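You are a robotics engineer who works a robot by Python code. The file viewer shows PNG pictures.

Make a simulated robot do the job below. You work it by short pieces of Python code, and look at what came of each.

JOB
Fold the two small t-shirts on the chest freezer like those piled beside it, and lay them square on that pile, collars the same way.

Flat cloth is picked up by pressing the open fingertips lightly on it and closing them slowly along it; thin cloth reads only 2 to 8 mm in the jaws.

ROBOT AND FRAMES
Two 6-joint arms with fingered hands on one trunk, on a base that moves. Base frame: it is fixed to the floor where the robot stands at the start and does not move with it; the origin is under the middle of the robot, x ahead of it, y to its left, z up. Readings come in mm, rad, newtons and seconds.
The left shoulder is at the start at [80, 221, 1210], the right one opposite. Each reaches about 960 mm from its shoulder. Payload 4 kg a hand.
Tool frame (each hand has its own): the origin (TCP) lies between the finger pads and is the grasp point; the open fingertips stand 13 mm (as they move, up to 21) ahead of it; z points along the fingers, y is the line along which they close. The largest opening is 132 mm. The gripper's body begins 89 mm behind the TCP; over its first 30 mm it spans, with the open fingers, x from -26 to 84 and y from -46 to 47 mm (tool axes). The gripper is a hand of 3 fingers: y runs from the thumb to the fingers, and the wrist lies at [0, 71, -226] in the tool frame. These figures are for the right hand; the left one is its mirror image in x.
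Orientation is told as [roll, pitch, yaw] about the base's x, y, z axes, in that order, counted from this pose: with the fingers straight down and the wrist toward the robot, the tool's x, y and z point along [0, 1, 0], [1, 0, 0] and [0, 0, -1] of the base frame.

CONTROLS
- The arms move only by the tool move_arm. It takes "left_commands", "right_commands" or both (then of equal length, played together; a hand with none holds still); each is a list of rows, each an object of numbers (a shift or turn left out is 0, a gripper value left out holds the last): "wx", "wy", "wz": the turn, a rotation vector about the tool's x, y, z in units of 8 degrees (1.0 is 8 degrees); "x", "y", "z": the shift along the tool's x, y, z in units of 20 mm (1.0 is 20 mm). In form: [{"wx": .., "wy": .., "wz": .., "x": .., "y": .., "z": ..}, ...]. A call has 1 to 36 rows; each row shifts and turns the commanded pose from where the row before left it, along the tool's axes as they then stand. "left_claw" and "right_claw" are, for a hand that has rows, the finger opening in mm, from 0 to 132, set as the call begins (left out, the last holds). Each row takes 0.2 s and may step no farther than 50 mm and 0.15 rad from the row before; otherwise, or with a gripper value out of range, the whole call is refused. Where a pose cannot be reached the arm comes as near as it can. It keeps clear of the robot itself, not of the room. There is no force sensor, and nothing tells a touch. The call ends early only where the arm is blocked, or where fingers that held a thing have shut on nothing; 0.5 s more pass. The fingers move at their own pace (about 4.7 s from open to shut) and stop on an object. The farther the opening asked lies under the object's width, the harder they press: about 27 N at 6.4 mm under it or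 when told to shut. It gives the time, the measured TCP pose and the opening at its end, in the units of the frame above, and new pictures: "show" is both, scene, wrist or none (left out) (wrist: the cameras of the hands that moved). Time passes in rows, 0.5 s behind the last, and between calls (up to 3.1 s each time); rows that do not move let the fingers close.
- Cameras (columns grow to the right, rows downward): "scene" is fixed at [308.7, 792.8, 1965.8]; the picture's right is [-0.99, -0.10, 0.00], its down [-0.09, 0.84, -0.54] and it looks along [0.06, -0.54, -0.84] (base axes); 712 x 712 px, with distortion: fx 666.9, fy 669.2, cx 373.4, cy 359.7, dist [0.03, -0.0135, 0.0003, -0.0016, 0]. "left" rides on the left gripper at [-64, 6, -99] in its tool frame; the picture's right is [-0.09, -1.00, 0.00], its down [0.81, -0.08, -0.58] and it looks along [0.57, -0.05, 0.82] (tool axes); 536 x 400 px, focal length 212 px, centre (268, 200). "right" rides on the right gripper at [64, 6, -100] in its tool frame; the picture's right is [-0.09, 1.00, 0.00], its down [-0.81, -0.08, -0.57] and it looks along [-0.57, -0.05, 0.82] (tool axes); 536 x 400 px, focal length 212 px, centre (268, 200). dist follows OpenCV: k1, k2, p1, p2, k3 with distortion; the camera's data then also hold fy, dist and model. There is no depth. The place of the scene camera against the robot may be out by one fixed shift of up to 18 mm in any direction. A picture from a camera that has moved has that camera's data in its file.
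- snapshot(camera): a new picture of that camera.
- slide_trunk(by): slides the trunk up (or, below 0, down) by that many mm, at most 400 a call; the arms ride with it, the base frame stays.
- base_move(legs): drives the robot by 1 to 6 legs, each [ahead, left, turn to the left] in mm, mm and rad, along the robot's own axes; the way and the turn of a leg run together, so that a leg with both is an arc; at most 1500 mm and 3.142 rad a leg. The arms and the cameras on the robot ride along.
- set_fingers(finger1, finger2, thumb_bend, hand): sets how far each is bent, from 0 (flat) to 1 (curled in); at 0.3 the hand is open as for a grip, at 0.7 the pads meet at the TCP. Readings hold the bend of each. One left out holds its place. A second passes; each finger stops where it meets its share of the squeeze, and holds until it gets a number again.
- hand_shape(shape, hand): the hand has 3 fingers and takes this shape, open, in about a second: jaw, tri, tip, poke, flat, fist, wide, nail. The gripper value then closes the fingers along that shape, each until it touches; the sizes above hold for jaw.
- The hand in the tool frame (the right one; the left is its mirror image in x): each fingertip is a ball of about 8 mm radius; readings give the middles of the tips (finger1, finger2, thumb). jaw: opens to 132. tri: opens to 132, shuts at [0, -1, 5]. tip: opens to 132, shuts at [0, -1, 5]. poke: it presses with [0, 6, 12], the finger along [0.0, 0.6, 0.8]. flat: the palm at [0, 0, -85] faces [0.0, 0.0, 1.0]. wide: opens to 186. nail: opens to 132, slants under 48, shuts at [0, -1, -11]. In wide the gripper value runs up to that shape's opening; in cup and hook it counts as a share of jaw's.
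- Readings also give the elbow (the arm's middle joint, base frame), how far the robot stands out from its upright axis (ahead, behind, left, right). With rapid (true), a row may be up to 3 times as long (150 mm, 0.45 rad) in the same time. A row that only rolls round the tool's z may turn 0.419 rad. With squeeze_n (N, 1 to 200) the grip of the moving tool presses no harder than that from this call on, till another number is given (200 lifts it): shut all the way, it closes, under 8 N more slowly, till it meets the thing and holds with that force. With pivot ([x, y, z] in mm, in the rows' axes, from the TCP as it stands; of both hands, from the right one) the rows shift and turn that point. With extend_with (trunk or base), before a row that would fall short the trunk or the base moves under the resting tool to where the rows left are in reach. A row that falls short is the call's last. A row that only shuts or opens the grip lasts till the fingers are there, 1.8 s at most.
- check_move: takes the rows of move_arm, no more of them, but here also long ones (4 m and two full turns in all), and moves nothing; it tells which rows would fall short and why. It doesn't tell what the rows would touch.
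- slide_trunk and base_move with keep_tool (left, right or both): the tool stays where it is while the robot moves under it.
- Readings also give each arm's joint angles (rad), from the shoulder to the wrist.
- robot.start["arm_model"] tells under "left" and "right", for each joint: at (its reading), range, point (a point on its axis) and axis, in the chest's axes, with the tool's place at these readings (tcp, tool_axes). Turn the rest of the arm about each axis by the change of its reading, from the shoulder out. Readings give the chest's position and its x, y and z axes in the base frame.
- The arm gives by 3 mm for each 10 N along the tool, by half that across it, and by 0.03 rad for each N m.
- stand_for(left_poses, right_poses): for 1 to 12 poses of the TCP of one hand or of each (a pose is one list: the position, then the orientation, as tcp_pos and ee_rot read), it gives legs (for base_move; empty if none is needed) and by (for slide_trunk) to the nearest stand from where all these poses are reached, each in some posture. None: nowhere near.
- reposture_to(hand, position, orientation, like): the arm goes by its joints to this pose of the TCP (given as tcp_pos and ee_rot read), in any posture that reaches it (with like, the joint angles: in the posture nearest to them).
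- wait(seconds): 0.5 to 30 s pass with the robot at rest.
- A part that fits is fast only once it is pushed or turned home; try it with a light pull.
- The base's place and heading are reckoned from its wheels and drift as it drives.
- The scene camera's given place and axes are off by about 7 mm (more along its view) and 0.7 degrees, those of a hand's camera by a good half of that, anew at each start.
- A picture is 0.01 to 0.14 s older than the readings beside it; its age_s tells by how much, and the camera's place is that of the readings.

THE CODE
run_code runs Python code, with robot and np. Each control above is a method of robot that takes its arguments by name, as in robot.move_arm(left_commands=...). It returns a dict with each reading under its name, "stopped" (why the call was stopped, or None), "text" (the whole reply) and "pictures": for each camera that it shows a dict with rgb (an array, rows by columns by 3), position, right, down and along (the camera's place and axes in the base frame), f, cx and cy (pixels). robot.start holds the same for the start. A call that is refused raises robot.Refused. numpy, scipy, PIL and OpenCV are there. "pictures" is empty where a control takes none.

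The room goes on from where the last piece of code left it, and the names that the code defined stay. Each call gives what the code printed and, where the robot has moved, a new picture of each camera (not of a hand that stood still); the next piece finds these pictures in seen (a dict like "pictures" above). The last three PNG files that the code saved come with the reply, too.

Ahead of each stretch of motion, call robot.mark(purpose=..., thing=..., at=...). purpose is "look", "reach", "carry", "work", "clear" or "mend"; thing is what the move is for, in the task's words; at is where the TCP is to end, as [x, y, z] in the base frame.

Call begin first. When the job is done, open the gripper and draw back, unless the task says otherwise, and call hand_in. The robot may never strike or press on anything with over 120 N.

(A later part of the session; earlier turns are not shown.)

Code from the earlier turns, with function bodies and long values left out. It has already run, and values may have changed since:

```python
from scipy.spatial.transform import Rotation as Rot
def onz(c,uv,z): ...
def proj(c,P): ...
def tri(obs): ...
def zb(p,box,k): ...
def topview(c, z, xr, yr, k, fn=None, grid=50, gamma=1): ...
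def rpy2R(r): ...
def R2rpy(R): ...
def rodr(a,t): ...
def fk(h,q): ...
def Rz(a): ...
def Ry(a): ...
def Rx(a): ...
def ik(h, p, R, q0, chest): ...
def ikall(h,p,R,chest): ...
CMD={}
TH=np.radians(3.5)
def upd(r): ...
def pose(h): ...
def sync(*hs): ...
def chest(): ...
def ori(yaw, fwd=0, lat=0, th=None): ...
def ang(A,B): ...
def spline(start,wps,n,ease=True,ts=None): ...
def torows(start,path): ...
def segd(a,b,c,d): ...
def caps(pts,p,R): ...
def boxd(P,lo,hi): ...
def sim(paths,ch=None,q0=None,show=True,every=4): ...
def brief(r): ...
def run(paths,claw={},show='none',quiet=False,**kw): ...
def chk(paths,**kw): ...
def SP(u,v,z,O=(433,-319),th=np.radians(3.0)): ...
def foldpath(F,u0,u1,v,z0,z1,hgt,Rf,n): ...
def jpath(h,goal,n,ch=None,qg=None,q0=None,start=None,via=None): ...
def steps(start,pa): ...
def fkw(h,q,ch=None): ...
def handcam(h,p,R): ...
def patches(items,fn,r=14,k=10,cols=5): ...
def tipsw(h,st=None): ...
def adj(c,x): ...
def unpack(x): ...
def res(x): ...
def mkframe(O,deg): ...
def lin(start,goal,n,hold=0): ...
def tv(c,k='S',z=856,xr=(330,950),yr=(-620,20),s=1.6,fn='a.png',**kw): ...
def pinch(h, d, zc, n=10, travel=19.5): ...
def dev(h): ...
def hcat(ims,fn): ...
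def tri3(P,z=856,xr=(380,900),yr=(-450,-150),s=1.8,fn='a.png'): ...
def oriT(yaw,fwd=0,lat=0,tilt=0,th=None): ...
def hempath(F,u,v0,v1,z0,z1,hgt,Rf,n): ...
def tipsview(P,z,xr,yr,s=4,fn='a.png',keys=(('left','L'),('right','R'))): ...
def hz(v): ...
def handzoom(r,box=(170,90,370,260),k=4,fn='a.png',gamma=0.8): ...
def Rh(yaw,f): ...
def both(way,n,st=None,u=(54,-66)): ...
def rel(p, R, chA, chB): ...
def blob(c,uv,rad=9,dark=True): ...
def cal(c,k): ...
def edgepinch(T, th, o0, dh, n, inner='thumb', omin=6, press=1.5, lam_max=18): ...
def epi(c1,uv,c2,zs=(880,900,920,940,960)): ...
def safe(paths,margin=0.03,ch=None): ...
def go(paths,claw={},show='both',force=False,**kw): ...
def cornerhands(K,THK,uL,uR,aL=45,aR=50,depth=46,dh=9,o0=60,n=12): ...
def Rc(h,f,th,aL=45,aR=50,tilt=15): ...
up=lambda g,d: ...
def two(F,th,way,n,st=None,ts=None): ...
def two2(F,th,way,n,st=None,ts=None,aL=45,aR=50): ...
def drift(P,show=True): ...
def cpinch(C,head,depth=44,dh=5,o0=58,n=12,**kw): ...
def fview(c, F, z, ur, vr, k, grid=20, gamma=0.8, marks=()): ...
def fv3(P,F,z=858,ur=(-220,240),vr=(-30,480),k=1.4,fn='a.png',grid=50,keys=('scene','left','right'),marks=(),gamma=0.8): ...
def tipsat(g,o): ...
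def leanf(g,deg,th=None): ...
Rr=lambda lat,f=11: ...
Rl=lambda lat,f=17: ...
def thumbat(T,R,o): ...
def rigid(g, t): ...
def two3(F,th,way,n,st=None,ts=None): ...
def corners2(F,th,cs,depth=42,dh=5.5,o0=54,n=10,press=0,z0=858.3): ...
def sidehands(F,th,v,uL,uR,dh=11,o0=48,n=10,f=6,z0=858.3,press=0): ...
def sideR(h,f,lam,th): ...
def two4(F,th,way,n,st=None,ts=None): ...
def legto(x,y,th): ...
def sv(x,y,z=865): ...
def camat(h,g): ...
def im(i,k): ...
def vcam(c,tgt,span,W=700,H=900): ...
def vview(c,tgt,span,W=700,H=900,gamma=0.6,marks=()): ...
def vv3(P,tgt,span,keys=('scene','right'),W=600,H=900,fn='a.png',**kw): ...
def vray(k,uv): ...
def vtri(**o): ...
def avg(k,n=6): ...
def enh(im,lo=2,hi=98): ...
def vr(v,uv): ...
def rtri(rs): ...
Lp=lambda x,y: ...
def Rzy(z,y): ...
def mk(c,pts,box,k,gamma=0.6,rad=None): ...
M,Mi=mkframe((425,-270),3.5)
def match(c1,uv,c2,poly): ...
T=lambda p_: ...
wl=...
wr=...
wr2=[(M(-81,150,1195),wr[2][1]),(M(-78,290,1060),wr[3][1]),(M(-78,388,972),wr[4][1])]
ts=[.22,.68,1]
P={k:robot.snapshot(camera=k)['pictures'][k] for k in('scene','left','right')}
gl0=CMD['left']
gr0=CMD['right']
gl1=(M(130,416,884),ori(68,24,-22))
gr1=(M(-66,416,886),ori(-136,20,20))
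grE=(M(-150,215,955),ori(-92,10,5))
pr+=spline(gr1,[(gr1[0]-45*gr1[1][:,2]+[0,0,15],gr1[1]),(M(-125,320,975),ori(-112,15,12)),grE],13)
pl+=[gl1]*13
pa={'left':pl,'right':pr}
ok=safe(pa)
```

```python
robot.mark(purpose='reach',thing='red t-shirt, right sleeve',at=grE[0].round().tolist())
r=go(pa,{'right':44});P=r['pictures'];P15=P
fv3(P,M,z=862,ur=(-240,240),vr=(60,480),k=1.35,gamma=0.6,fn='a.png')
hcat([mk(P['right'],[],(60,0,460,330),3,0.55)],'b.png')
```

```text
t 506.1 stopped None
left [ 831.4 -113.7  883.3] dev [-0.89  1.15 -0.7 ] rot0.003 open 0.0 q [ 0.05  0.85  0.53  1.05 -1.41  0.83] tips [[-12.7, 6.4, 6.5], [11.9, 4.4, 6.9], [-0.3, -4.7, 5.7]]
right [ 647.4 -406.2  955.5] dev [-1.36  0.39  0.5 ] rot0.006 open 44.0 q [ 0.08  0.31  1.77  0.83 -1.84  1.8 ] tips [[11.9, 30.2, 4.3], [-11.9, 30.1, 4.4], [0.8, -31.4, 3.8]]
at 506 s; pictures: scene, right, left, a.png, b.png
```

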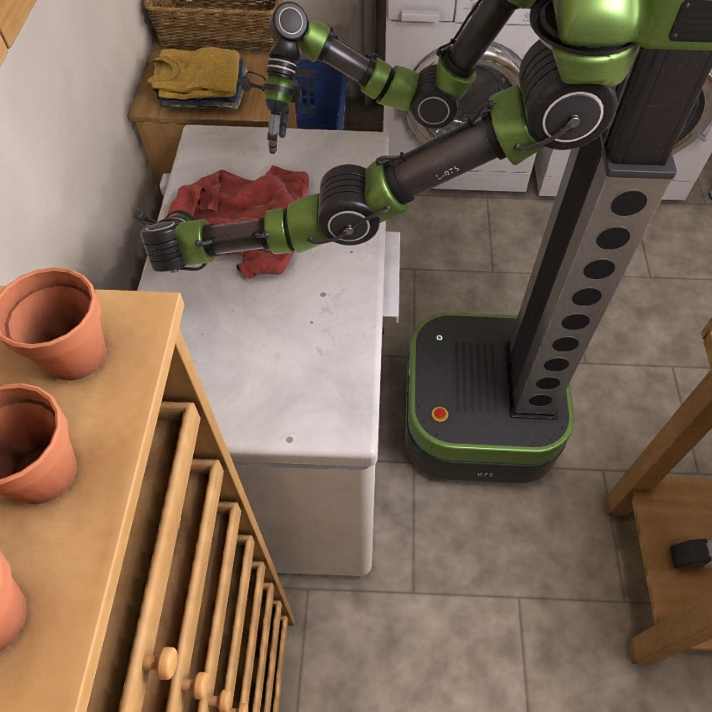

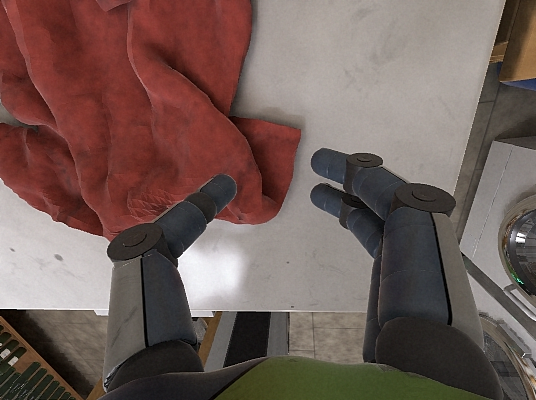

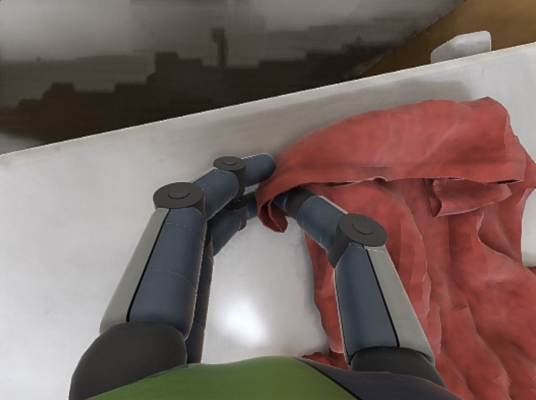

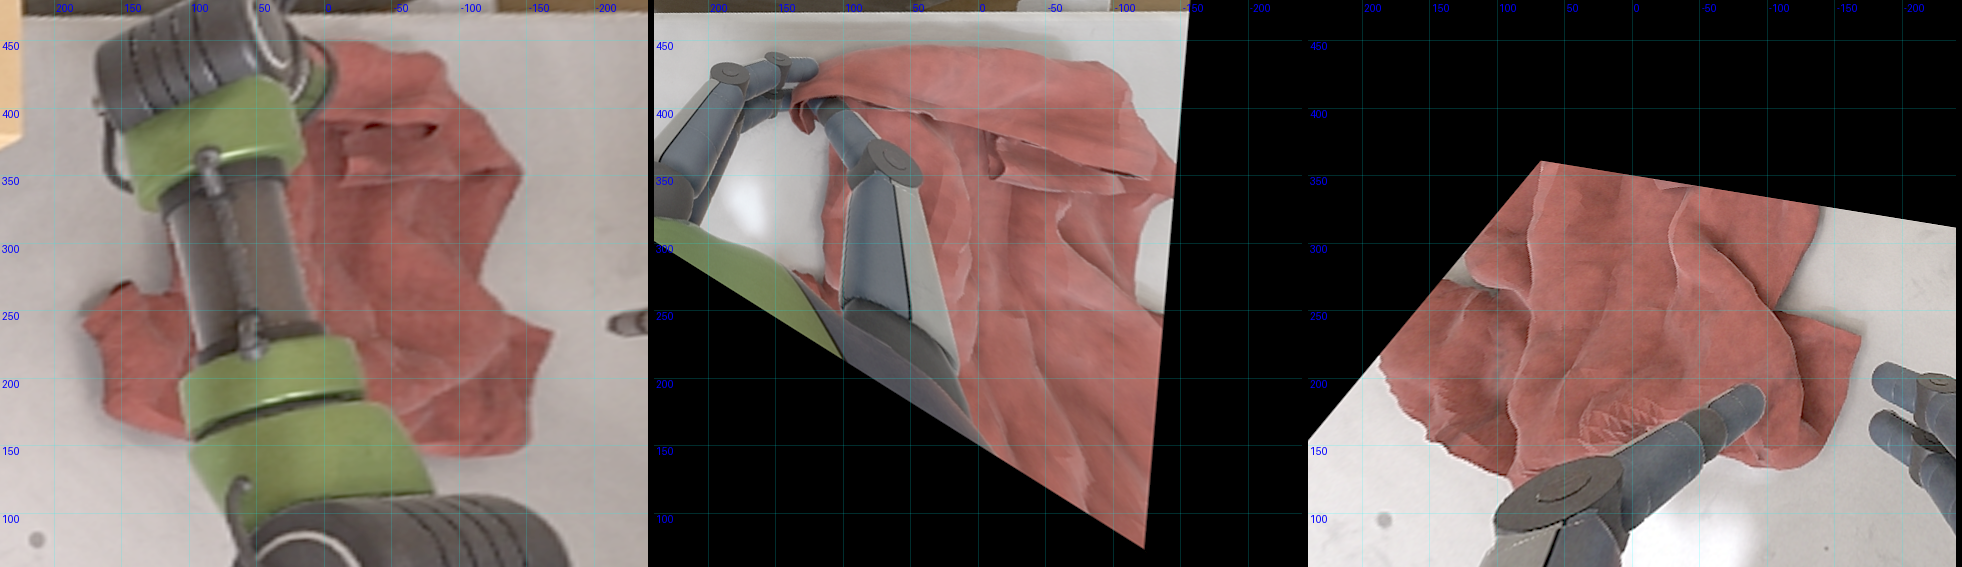

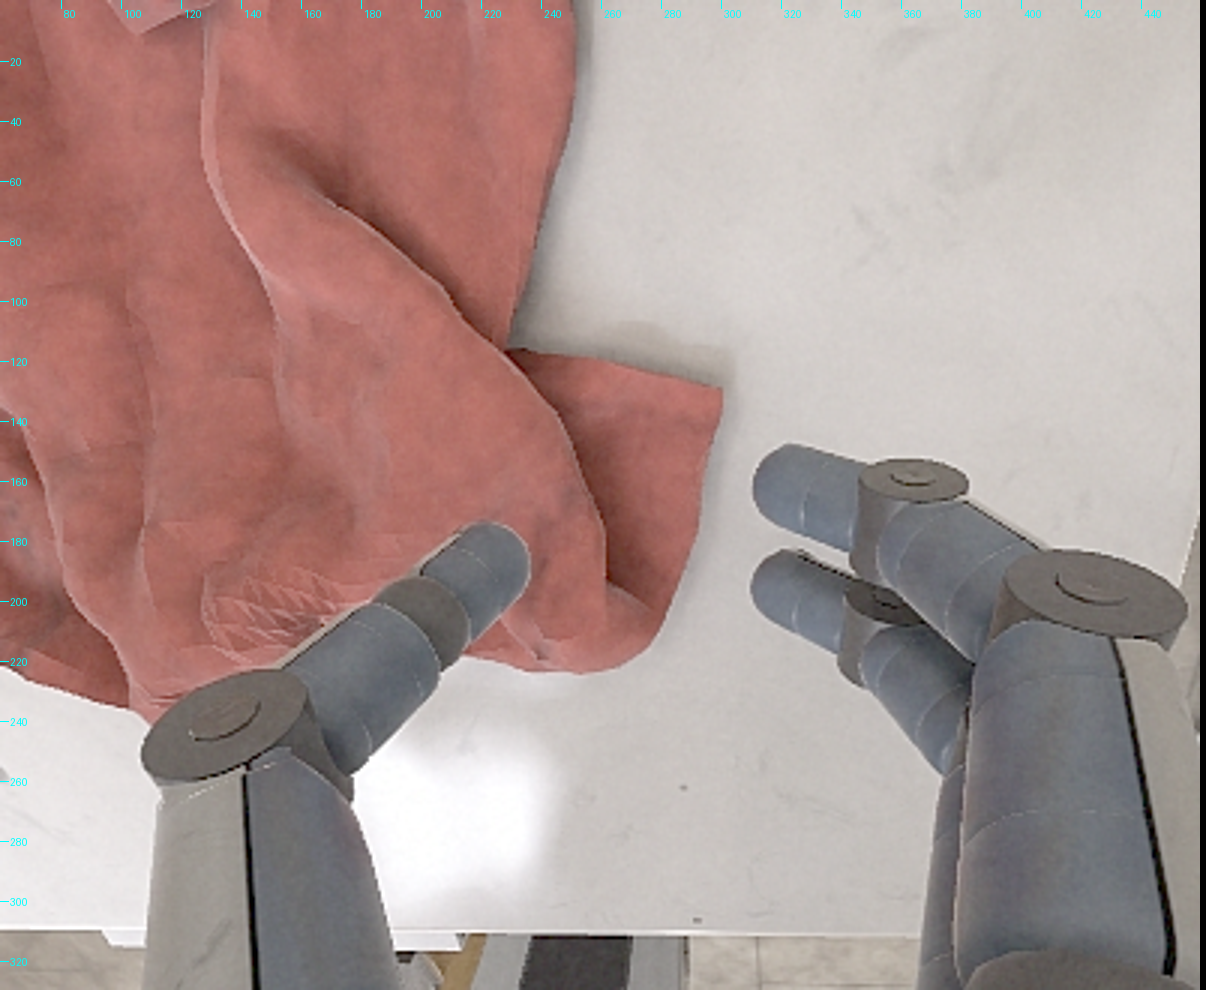

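```python
cR=cal(P['right'],'R');cS=cal(P['scene'],'S');print(drift(P))
p_,e=tri([(cR,(300,129.5)),(cS,proj(cS,M(-168,235,862))[0])]);print(Mi(p_),p_[2],e)
at,pin=edgepinch(M(-135,212,864),TH+np.radians(84),48,5.7,10,omin=7,press=0)
g=at(48,0.5);print(tipsat(g,48).round(),[Mi(t).round() for t in tipsat(g,48)])
pr=spline(CMD['right'],[at(48,30),g],8)
sim({'right':pr+pin},every=5);ok=safe({'right':pr+pin})
if ok:
    robot.mark(purpose='reach',thing='red t-shirt, right cuff',at=g[0].round().tolist())
    r=go({'right':pr},{'right':48},show='wrist');Pa=r['pictures']
    hcat([mk(Pa['right'],[],(170,70,370,270),4,0.55)],'a.png')
```

```text
left 2 [ 9.96 -1.92]
[ 9.96 -1.92  0.  ]
[-168.72  232.89] 862.4614208369374 [2.3416747065566215, 2.34167470655673]
[[ 654. -456.  858.]
 [ 630. -455.  858.]
 [ 645. -392.  865.]] [array([-200.,  217.]), array([-198.,  193.]), array([-135.,  212.])]
 0 | r [ 648 -410  948] q[ 0.09  0.32  1.73  0.83 -1.83  1.78] e0 dq0.04 freezer142  self276 
 5 | r [ 643 -425  884] q[ 0.11  0.34  1.52  0.81 -1.79  1.76] e0 dq0.03 freezer96  self285 
10 | r [ 644 -412  865] q[ 0.11  0.33  1.46  0.86 -1.73  1.72] e0 dq0.02 freezer76  self279 
15 | r [ 644 -404  865] q[ 0.14  0.33  1.44  0.95 -1.72  1.7 ] e0 dq0.00 freezer74  self278 
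17 | r [ 644 -404  865] q[ 0.14  0.33  1.44  0.95 -1.72  1.7 ] e0 dq0.00 freezer74  self278 
t 508.1 stopped None
left [ 831.3 -113.8  882.9] dev [-0.99  1.05 -1.1 ] rot0.003 open 0.0 q [ 0.05  0.85  0.53  1.05 -1.41  0.83] tips [[-12.7, 6.4, 6.5], [11.9, 4.4, 6.9], [-0.3, -4.7, 5.7]]
right [ 642.5 -424.5  867.4] dev [-0.92  0.03  1.47] rot0.006 open 47.7 q [ 0.11  0.32  1.5   0.8  -1.76  1.74] tips [[11.5, 32.5, 5.2], [-11.9, 31.7, 5.5], [0.1, -33.5, 3.6]]
at 508 s; pictures: scene, right, a.png
```

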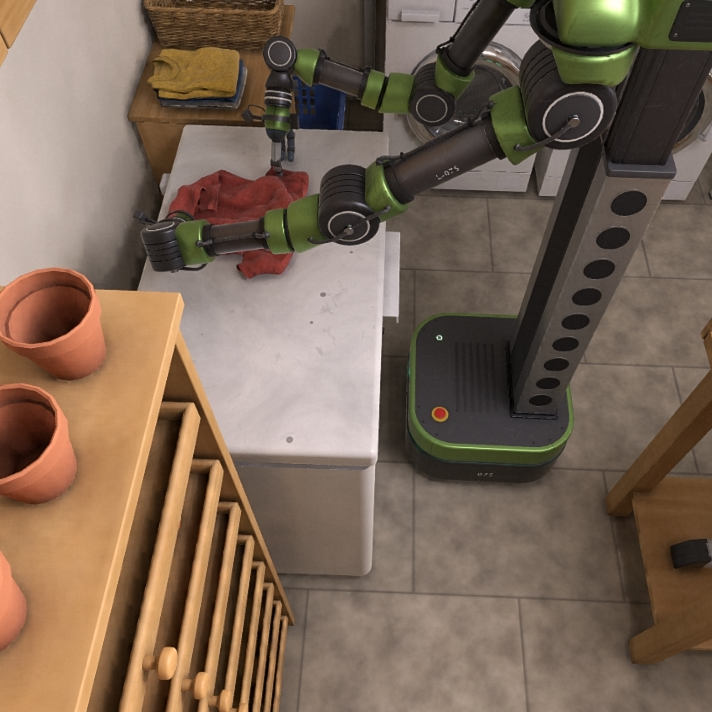

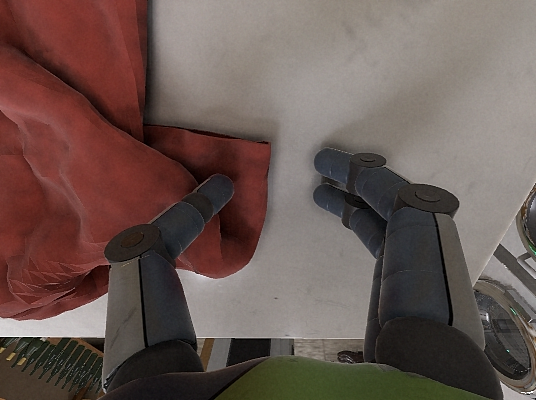

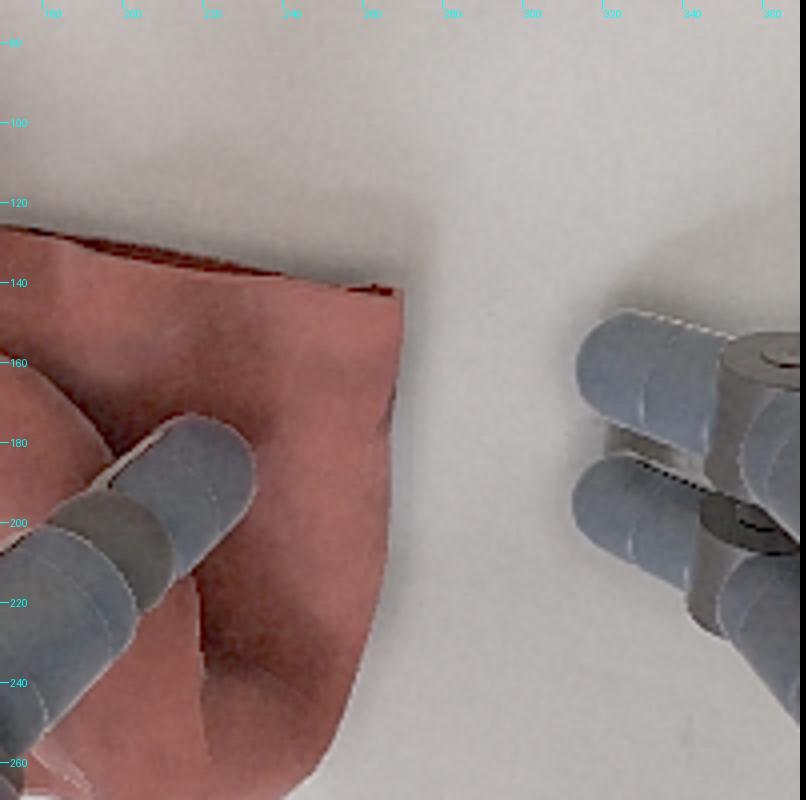

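```python
r=go({'right':pin},{'right':0},show='wrist');Pa=r['pictures']
hcat([mk(Pa['right'],[],(170,70,370,270),4,0.55)],'a.png')
```

```text
t 510.7 stopped None
left [ 831.1 -113.9  883.1] dev [-1.19  0.95 -0.9 ] rot0.004 open 0.0 q [ 0.05  0.85  0.52  1.05 -1.41  0.82] tips [[-12.7, 6.4, 6.5], [11.9, 4.4, 6.9], [-0.3, -4.7, 5.7]]
right [ 643.6 -404.9  866.8] dev [-0.69 -0.43  1.47] rot0.003 open 0.0 q [ 0.14  0.32  1.46  0.95 -1.73  1.71] tips [[12.2, 5.6, 6.2], [-12.0, 6.9, 6.0], [-1.1, -7.8, 5.5]]
at 511 s; pictures: scene, right, a.png
```

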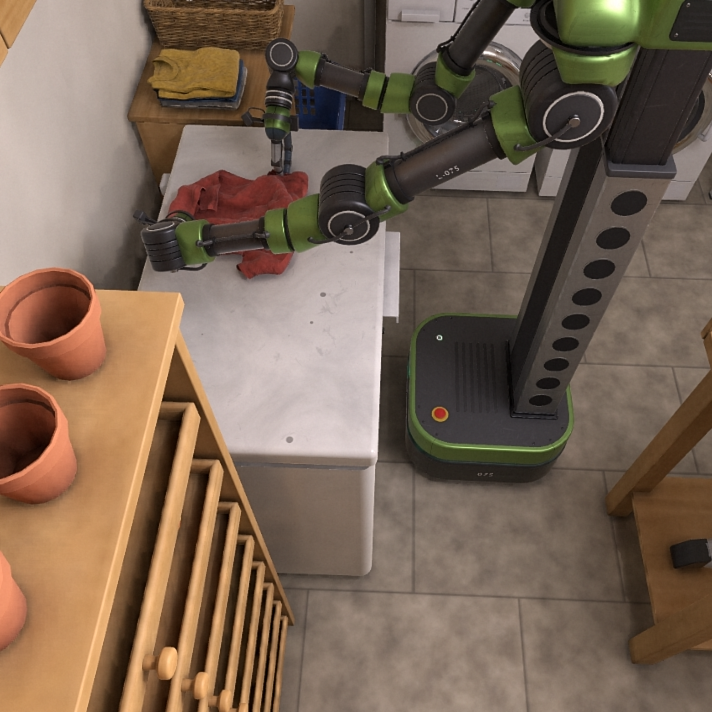

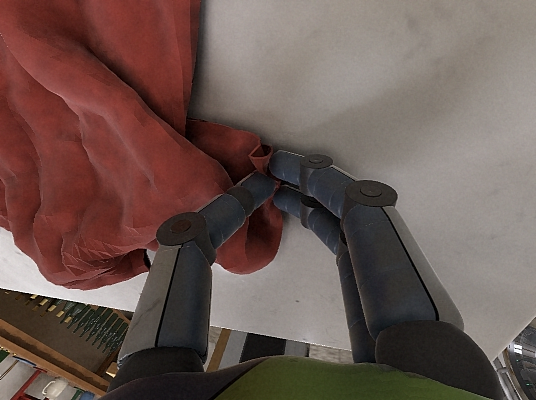

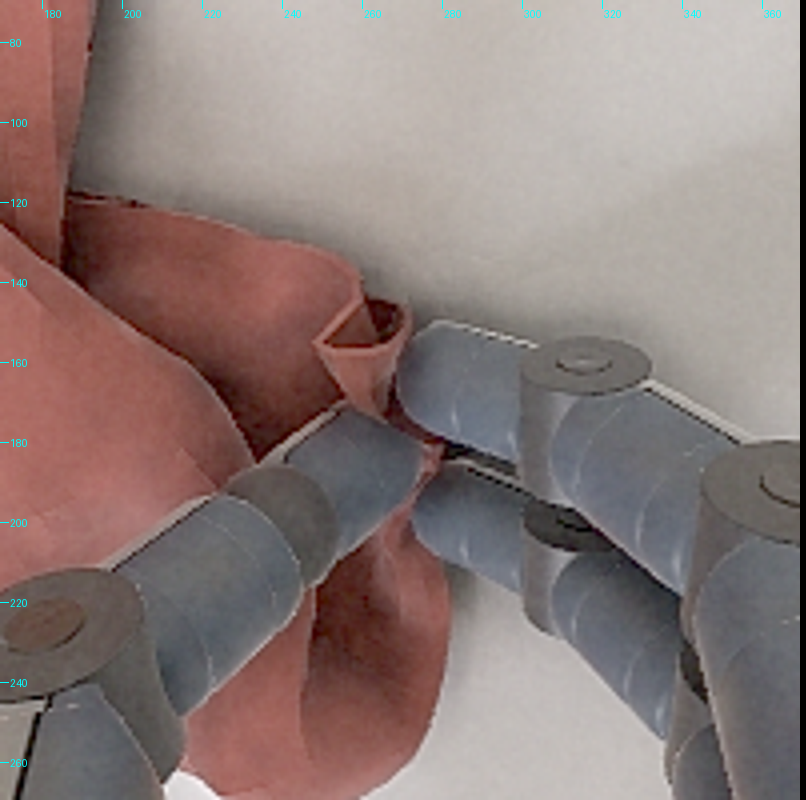

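```python
g0=CMD['right']
grE=(M(-222,118,880),ori(180,20,0,TH+np.radians(55)))
pr=spline(g0,[(M(-175,185,888),ori(180,17,0,TH+np.radians(75))),grE],11)
sim({'right':pr},every=5);ok=safe({'right':pr});print(np.linalg.norm(grE[0]-CMD['left'][0]))
if ok:
    robot.mark(purpose='work',thing='red t-shirt, draw the right sleeve out',at=grE[0].round().tolist())
    r=go({'right':pr});P=r['pictures'];P['left']=robot.snapshot(camera='left')['pictures']['left'];P16=P
    fv3(P,M,z=862,ur=(-280,240),vr=(0,480),k=1.25,gamma=0.6,fn='a.png')
```

```text
0 | r [ 640 -410  871] q[ 0.15  0.31  1.47  0.96 -1.72  1.72] e0 dq0.02 freezer79  self284 
 5 | r [ 600 -453  888] q[ 0.28  0.13  1.73  1.01 -1.66  1.87] e0 dq0.05 freezer94  self342 
10 | r [ 556 -484  880] q[ 0.4  -0.04  1.9   1.01 -1.55  1.92] e0 dq0.02 freezer85  self342 
461.22012098346266
t 513.5 stopped None
left [ 830.9 -114.   883.1] dev [-1.39  0.85 -0.9 ] rot0.003 open 0.0 q [ 0.05  0.85  0.52  1.05 -1.41  0.82] tips [[-12.7, 6.4, 6.5], [11.9, 4.4, 6.9], [-0.3, -4.7, 5.7]]
right [ 555.3 -484.2  880.9] dev [-1.03  0.18  0.9 ] rot0.005 open 0.0 q [ 0.4  -0.04  1.92  1.01 -1.55  1.93] tips [[12.1, 4.8, 6.5], [-12.1, 6.1, 6.1], [-0.1, -5.0, 5.9]]
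at 514 s; pictures: scene, right, a.png
```

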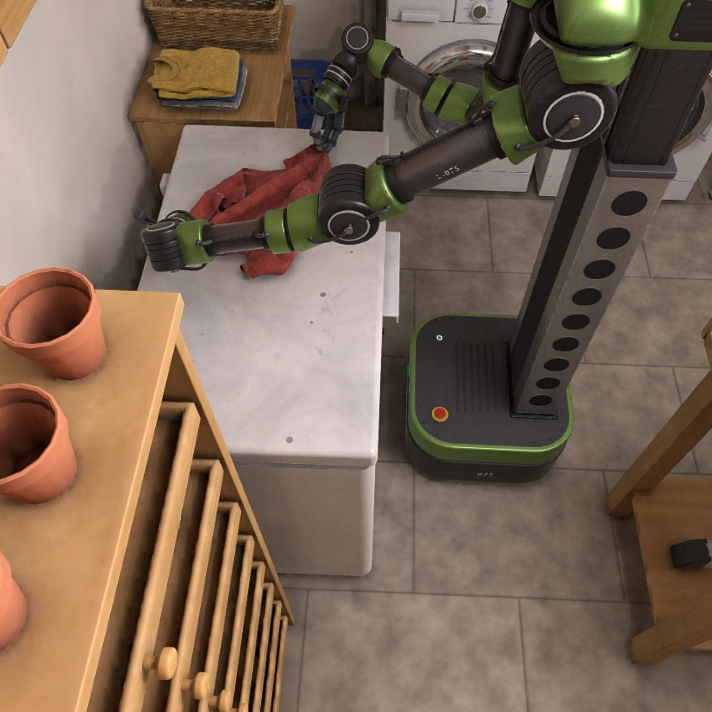

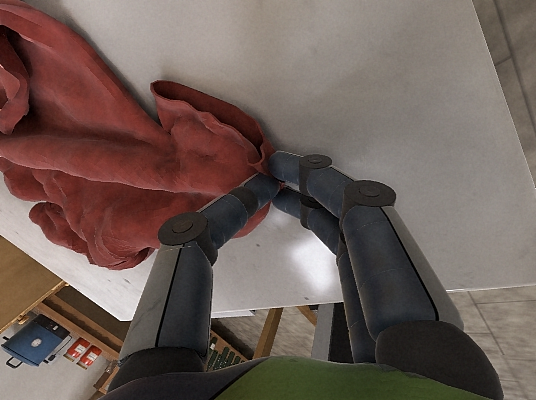

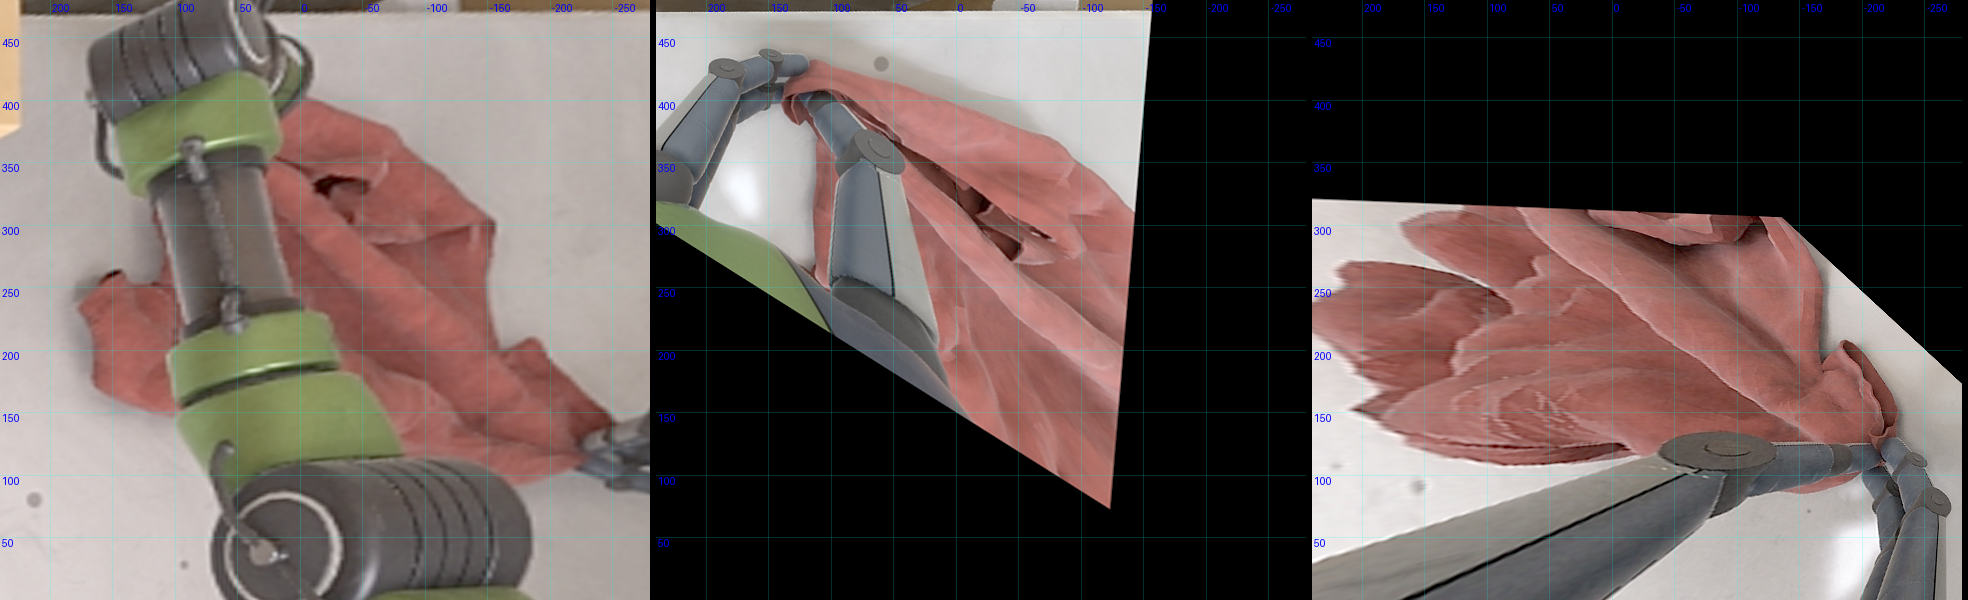

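```python
grE=(M(-236,98,876),ori(180,20,0,TH+np.radians(52)))
pr=spline(CMD['right'],[grE],4);print(np.linalg.norm(grE[0]-CMD['left'][0]))
r=go({'right':pr});P=r['pictures'];P['left']=robot.snapshot(camera='left')['pictures']['left'];P16=P
fv3(P,M,z=862,ur=(-280,240),vr=(0,480),k=1.25,gamma=0.6,fn='a.png')
```

```text
484.9164876553487
t 515.0 stopped None
left [ 830.6 -114.2  883.1] dev [-1.69  0.65 -0.9 ] rot0.003 open 0.0 q [ 0.05  0.85  0.52  1.05 -1.41  0.82] tips [[-12.7, 6.4, 6.5], [11.9, 4.4, 6.9], [-0.3, -4.7, 5.7]]
right [ 536.6 -499.2  877.1] dev [-0.62  0.38  1.1 ] rot0.004 open 0.0 q [ 0.46 -0.09  1.96  1.02 -1.55  1.91] tips [[12.1, 4.8, 6.5], [-12.1, 6.1, 6.1], [-0.1, -5.0, 5.9]]
at 515 s; pictures: scene, right, a.png
```

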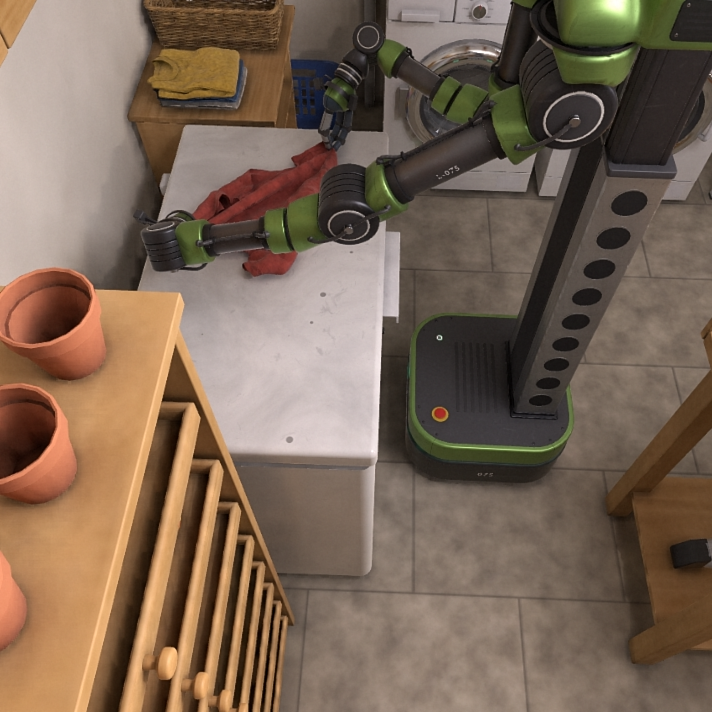

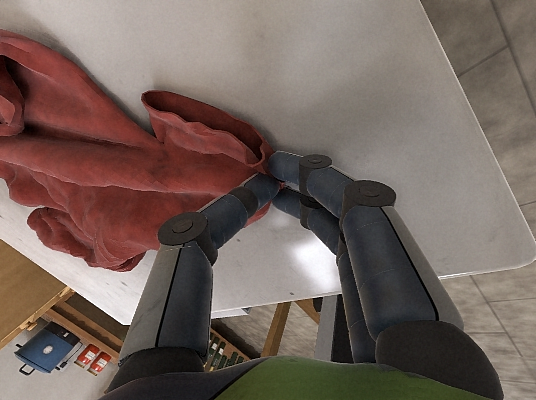

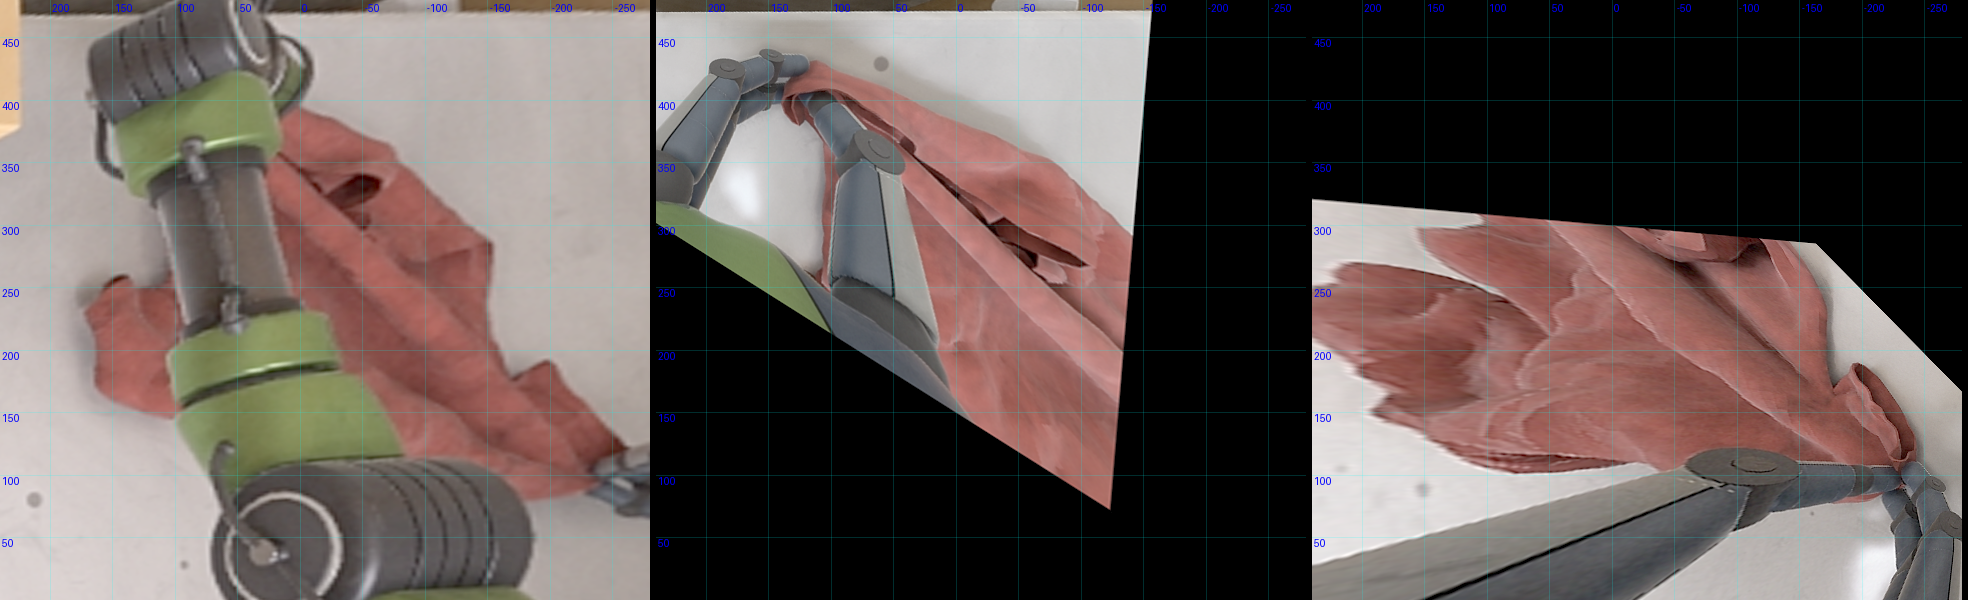

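```python
g0=CMD['left'];print(tipsat(g0,4).round())
T0=tipsat(g0,4)[2].copy()
def rel(T,R0,R1,o1,n,z0=None,z1=None,dT=(0,0,0),lag=2,rate=5.6):
    from scipy.spatial.transform import Slerp
    sl=Slerp([0,1],Rot.from_matrix([R0,R1]));out=[]
    for i in range(n):
        t=(i+1)/n;o=float(np.clip(2+rate*(i+1-lag),2,o1));Tt=np.array(T,float)+np.array(dT)*t
        if z1 is not None: Tt[2]=T[2]+(z1-T[2])*min(1,t*1.6)
        out.append(thumbat(Tt,sl(t).as_matrix(),o))
    return out
R1=ori(72,22,-14)
pl=rel(T0,g0[1],R1,26,7,z1=868,dT=(3,2,0))
print([tipsat(g,o)[:,2].round().tolist() for g,o in zip(pl,[2,2,7,13,19,24,26])])
glE=(M(165,190,950),ori(100,10,-5))
pl2=spline(pl[-1],[(pl[-1][0]+[-6,6,45],R1),(M(160,300,965),ori(88,15,-8)),glE],12)
sim({'left':pl+pl2},every=4);print(safe({'left':pl+pl2}))
```

```text
[[ 827. -105.  872.]
 [ 848. -109.  884.]
 [ 831. -126.  883.]]
[[869.0, 881.0, 879.0], [866.0, 877.0, 876.0], [862.0, 873.0, 873.0], [858.0, 869.0, 869.0], [857.0, 867.0, 868.0], [857.0, 867.0, 868.0], [857.0, 867.0, 868.0]]
 0 | l [ 832 -116  881] q[ 0.05  0.9   0.43  1.04 -1.38  0.8 ] e0 dq0.09 freezer77  self342 
 4 | l [ 836 -106  869] q[ 0.04  1.    0.21  1.   -1.28  0.76] e1 dq0.02 freezer68  self342 !!
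 5 | l [ 837 -103  869] q[ 0.04  1.01  0.21  0.98 -1.28  0.77] e1 dq0.02 freezer69  self342 !!
 6 | l [ 837 -102  869] q[ 0.03  1.01  0.21  0.96 -1.27  0.79] e1 dq0.02 freezer70  self342 !!
 8 | l [834 -97 905] q[ 0.04  0.85  0.63  0.92 -1.44  1.01] e0 dq0.17 freezer106  self342 
12 | l [748 -92 961] q[ 0.04  0.56  1.36  0.86 -1.66  1.55] e0 dq0.19 freezer167  self342 
16 | l [638 -93 959] q[ 0.03  0.29  1.79  0.81 -1.72  1.88] e0 dq0.08 freezer140  self335 
18 | l [605 -94 950] q[ 0.03  0.21  1.89  0.78 -1.71  1.95] e0 dq0.04 freezer146  self324 
left row 4 e1.2 [ 0.04  1.    0.21  1.   -1.28  0.76]
False
at 515 s; pictures: none, as the robot has not moved
```

```python
R1=ori(72,27,-14)
pl=rel(T0,g0[1],R1,26,7,z1=872,dT=(-2,1,0))
print([tipsat(g,o)[:,2].round().tolist() for g,o in zip(pl,[2,2,7,13,19,24,26])])
pl2=spline(pl[-1],[(pl[-1][0]+[-8,8,45],R1),(M(160,300,965),ori(88,15,-8)),glE],12)
sim({'left':pl+pl2},every=6);ok=safe({'left':pl+pl2})
if ok:
    robot.mark(purpose='reach',thing='red t-shirt, left sleeve',at=glE[0].round().tolist())
    r=go({'left':pl+pl2},{'left':46});P=r['pictures'];P['right']=robot.snapshot(camera='right')['pictures']['right'];P17=P
    fv3(P,M,z=862,ur=(-280,240),vr=(0,480),k=1.25,gamma=0.6,fn='a.png')
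    hcat([mk(P['left'],[],(130,0,536,330),3,0.6)],'b.png')
```

```text
[[870.0, 882.0, 880.0], [868.0, 880.0, 878.0], [865.0, 877.0, 875.0], [862.0, 874.0, 873.0], [861.0, 873.0, 872.0], [861.0, 873.0, 872.0], [861.0, 873.0, 872.0]]
 0 | l [ 832 -116  882] q[ 0.05  0.86  0.5   1.04 -1.39  0.82] e0 dq0.03 freezer77  self342 
 6 | l [ 832 -103  873] q[ 0.03  0.77  0.67  0.94 -1.34  0.92] e0 dq0.04 freezer71  self342 
12 | l [743 -92 962] q[ 0.04  0.53  1.4   0.86 -1.65  1.55] e0 dq0.16 freezer162  self342 
18 | l [605 -94 950] q[ 0.03  0.21  1.89  0.78 -1.71  1.95] e0 dq0.04 freezer146  self324 
t 520.1 stopped None
left [603.5 -92.4 948.6] dev [-1.07  1.31 -1.4 ] rot0.004 open 46.2 q [ 0.03  0.21  1.9   0.78 -1.71  1.96] tips [[-12.5, 32.0, 4.9], [11.7, 30.9, 5.3], [0.7, -31.8, 3.7]]
right [ 536.2 -499.7  877.2] dev [-1.02 -0.12  1.2 ] rot0.006 open 0.0 q [ 0.46 -0.09  1.95  1.01 -1.56  1.91] tips [[12.1, 4.8, 6.5], [-12.1, 6.1, 6.1], [-0.1, -5.0, 5.9]]
at 520 s; pictures: scene, left, a.png, b.png
```

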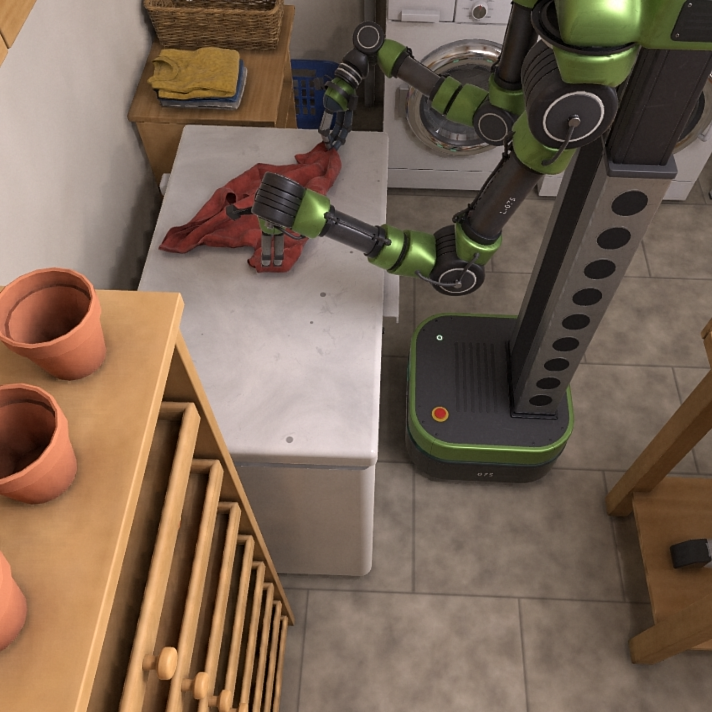

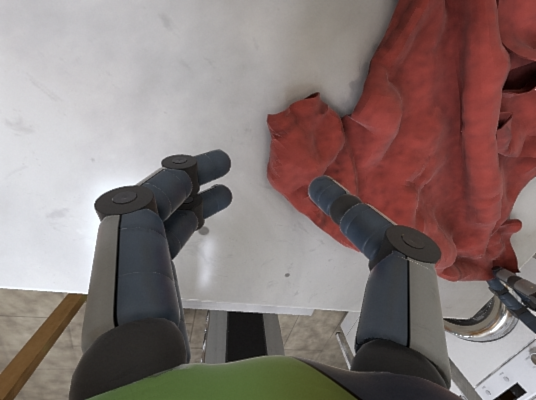

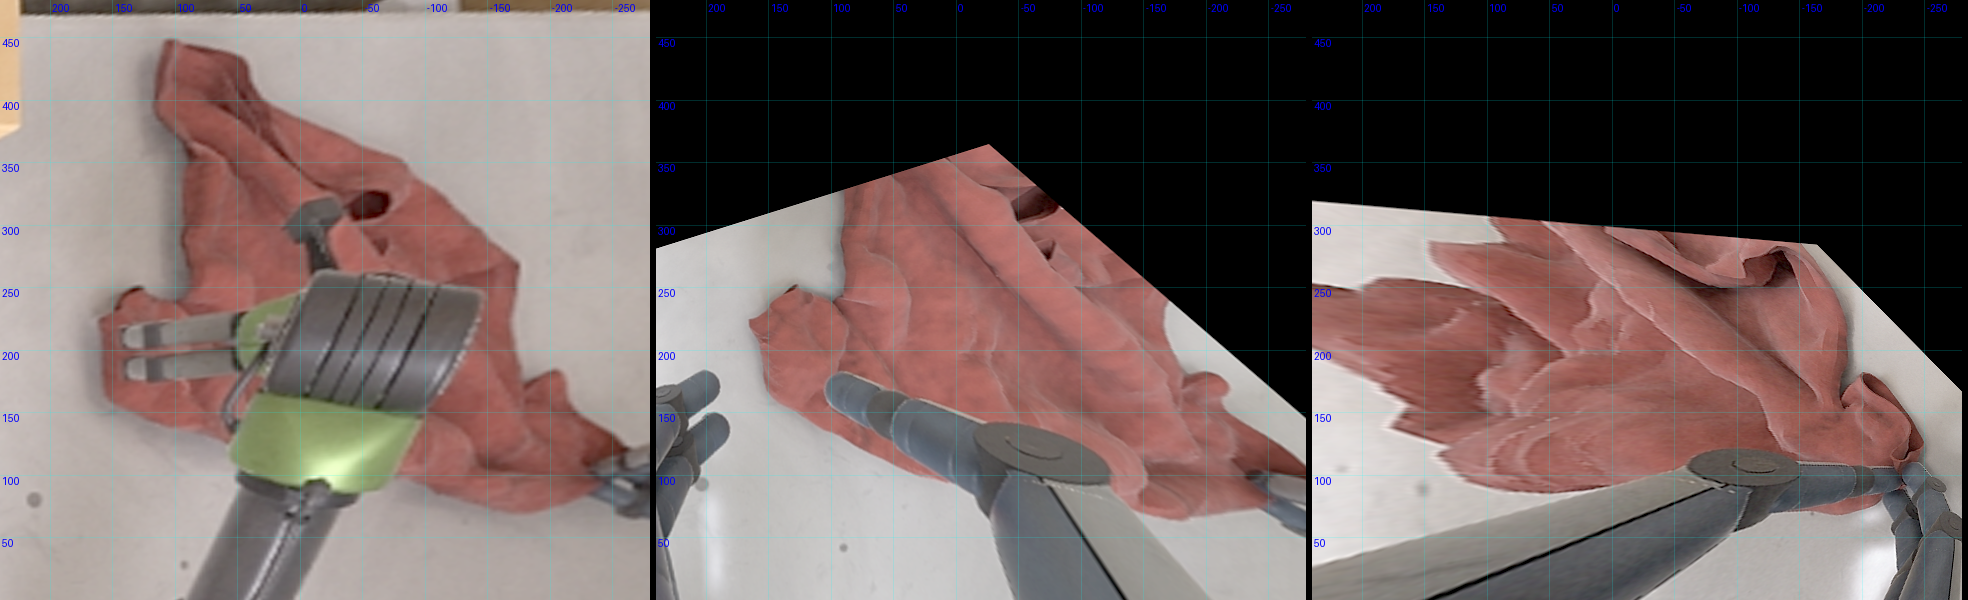

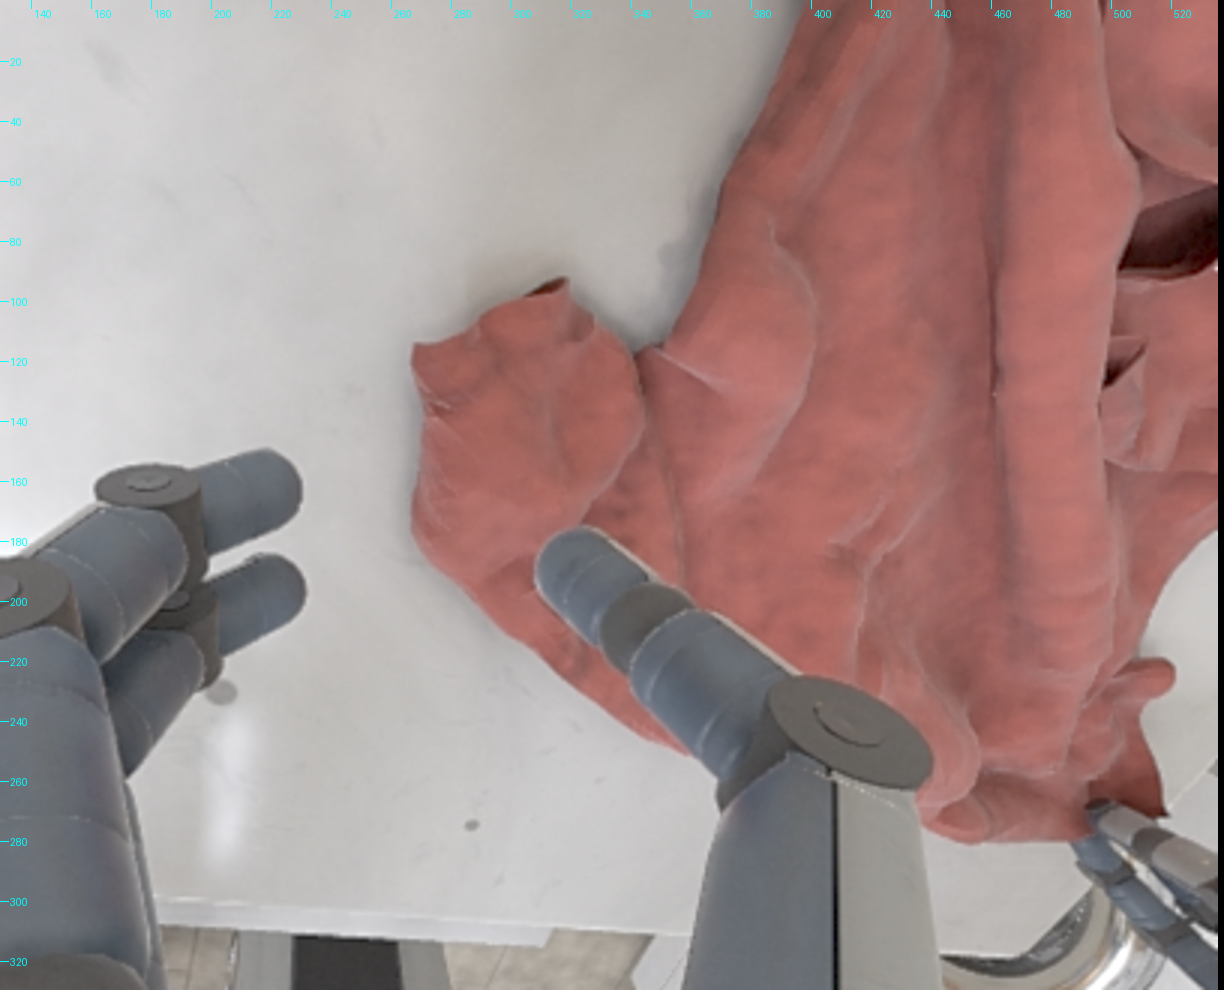

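```python
cL=cal(P17['left'],'L');cS=cal(P17['scene'],'S');print(drift(P17))
for a,b in[((267,114),(161,225)),((318,92),(127,250))]:
    p_,e=tri([(cL,a),(cS,proj(cS,M(*b,862))[0])]);print(Mi(p_),p_[2],e)
at,pin=edgepinch(M(130,203,865),TH-np.radians(90),50,6.7,10,omin=7,press=0)
pl=spline(CMD['left'],[at(50,36)],5)
sim({'left':pl},every=6);ok=safe({'left':pl})
if ok:
    robot.mark(purpose='reach',thing='red t-shirt, left cuff',at=at(50,0)[0].round().tolist())
    r=go({'left':pl},{'left':50},show='wrist');P=r['pictures'];P18=P
    hcat([mk(P['left'],tipsat(at(50,0.5),50),(200,70,400,270),4.6,0.6,rad=8)],'a.png')
```

```text
None
[166.94 223.91] 868.9345877635894 [0.6347335662370899, 0.6347335662370964]
[127.1  251.39] 861.6719346486301 [1.2801288121347487, 1.2801288121348084]
 0 | l [607 -94 943] q[ 0.03  0.23  1.84  0.79 -1.73  1.93] e0 dq0.05 freezer145  self327 
 4 | l [618 -94 902] q[ 0.03  0.34  1.57  0.83 -1.82  1.81] e0 dq0.05 freezer113  self340 
t 521.5 stopped None
left [617.  -92.9 900.7] dev [-0.62  1.25 -1.23] rot0.005 open 49.6 q [ 0.04  0.33  1.58  0.84 -1.82  1.81] tips [[-12.2, 32.7, 5.1], [11.9, 32.4, 5.2], [0.1, -34.8, 4.4]]
right [ 536.2 -499.6  877.1] dev [-1.02 -0.02  1.1 ] rot0.006 open 0.0 q [ 0.46 -0.09  1.95  1.02 -1.56  1.91] tips [[12.1, 4.8, 6.5], [-12.1, 6.1, 6.1], [-0.1, -5.0, 5.9]]
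at 522 s; pictures: scene, left, a.png
```

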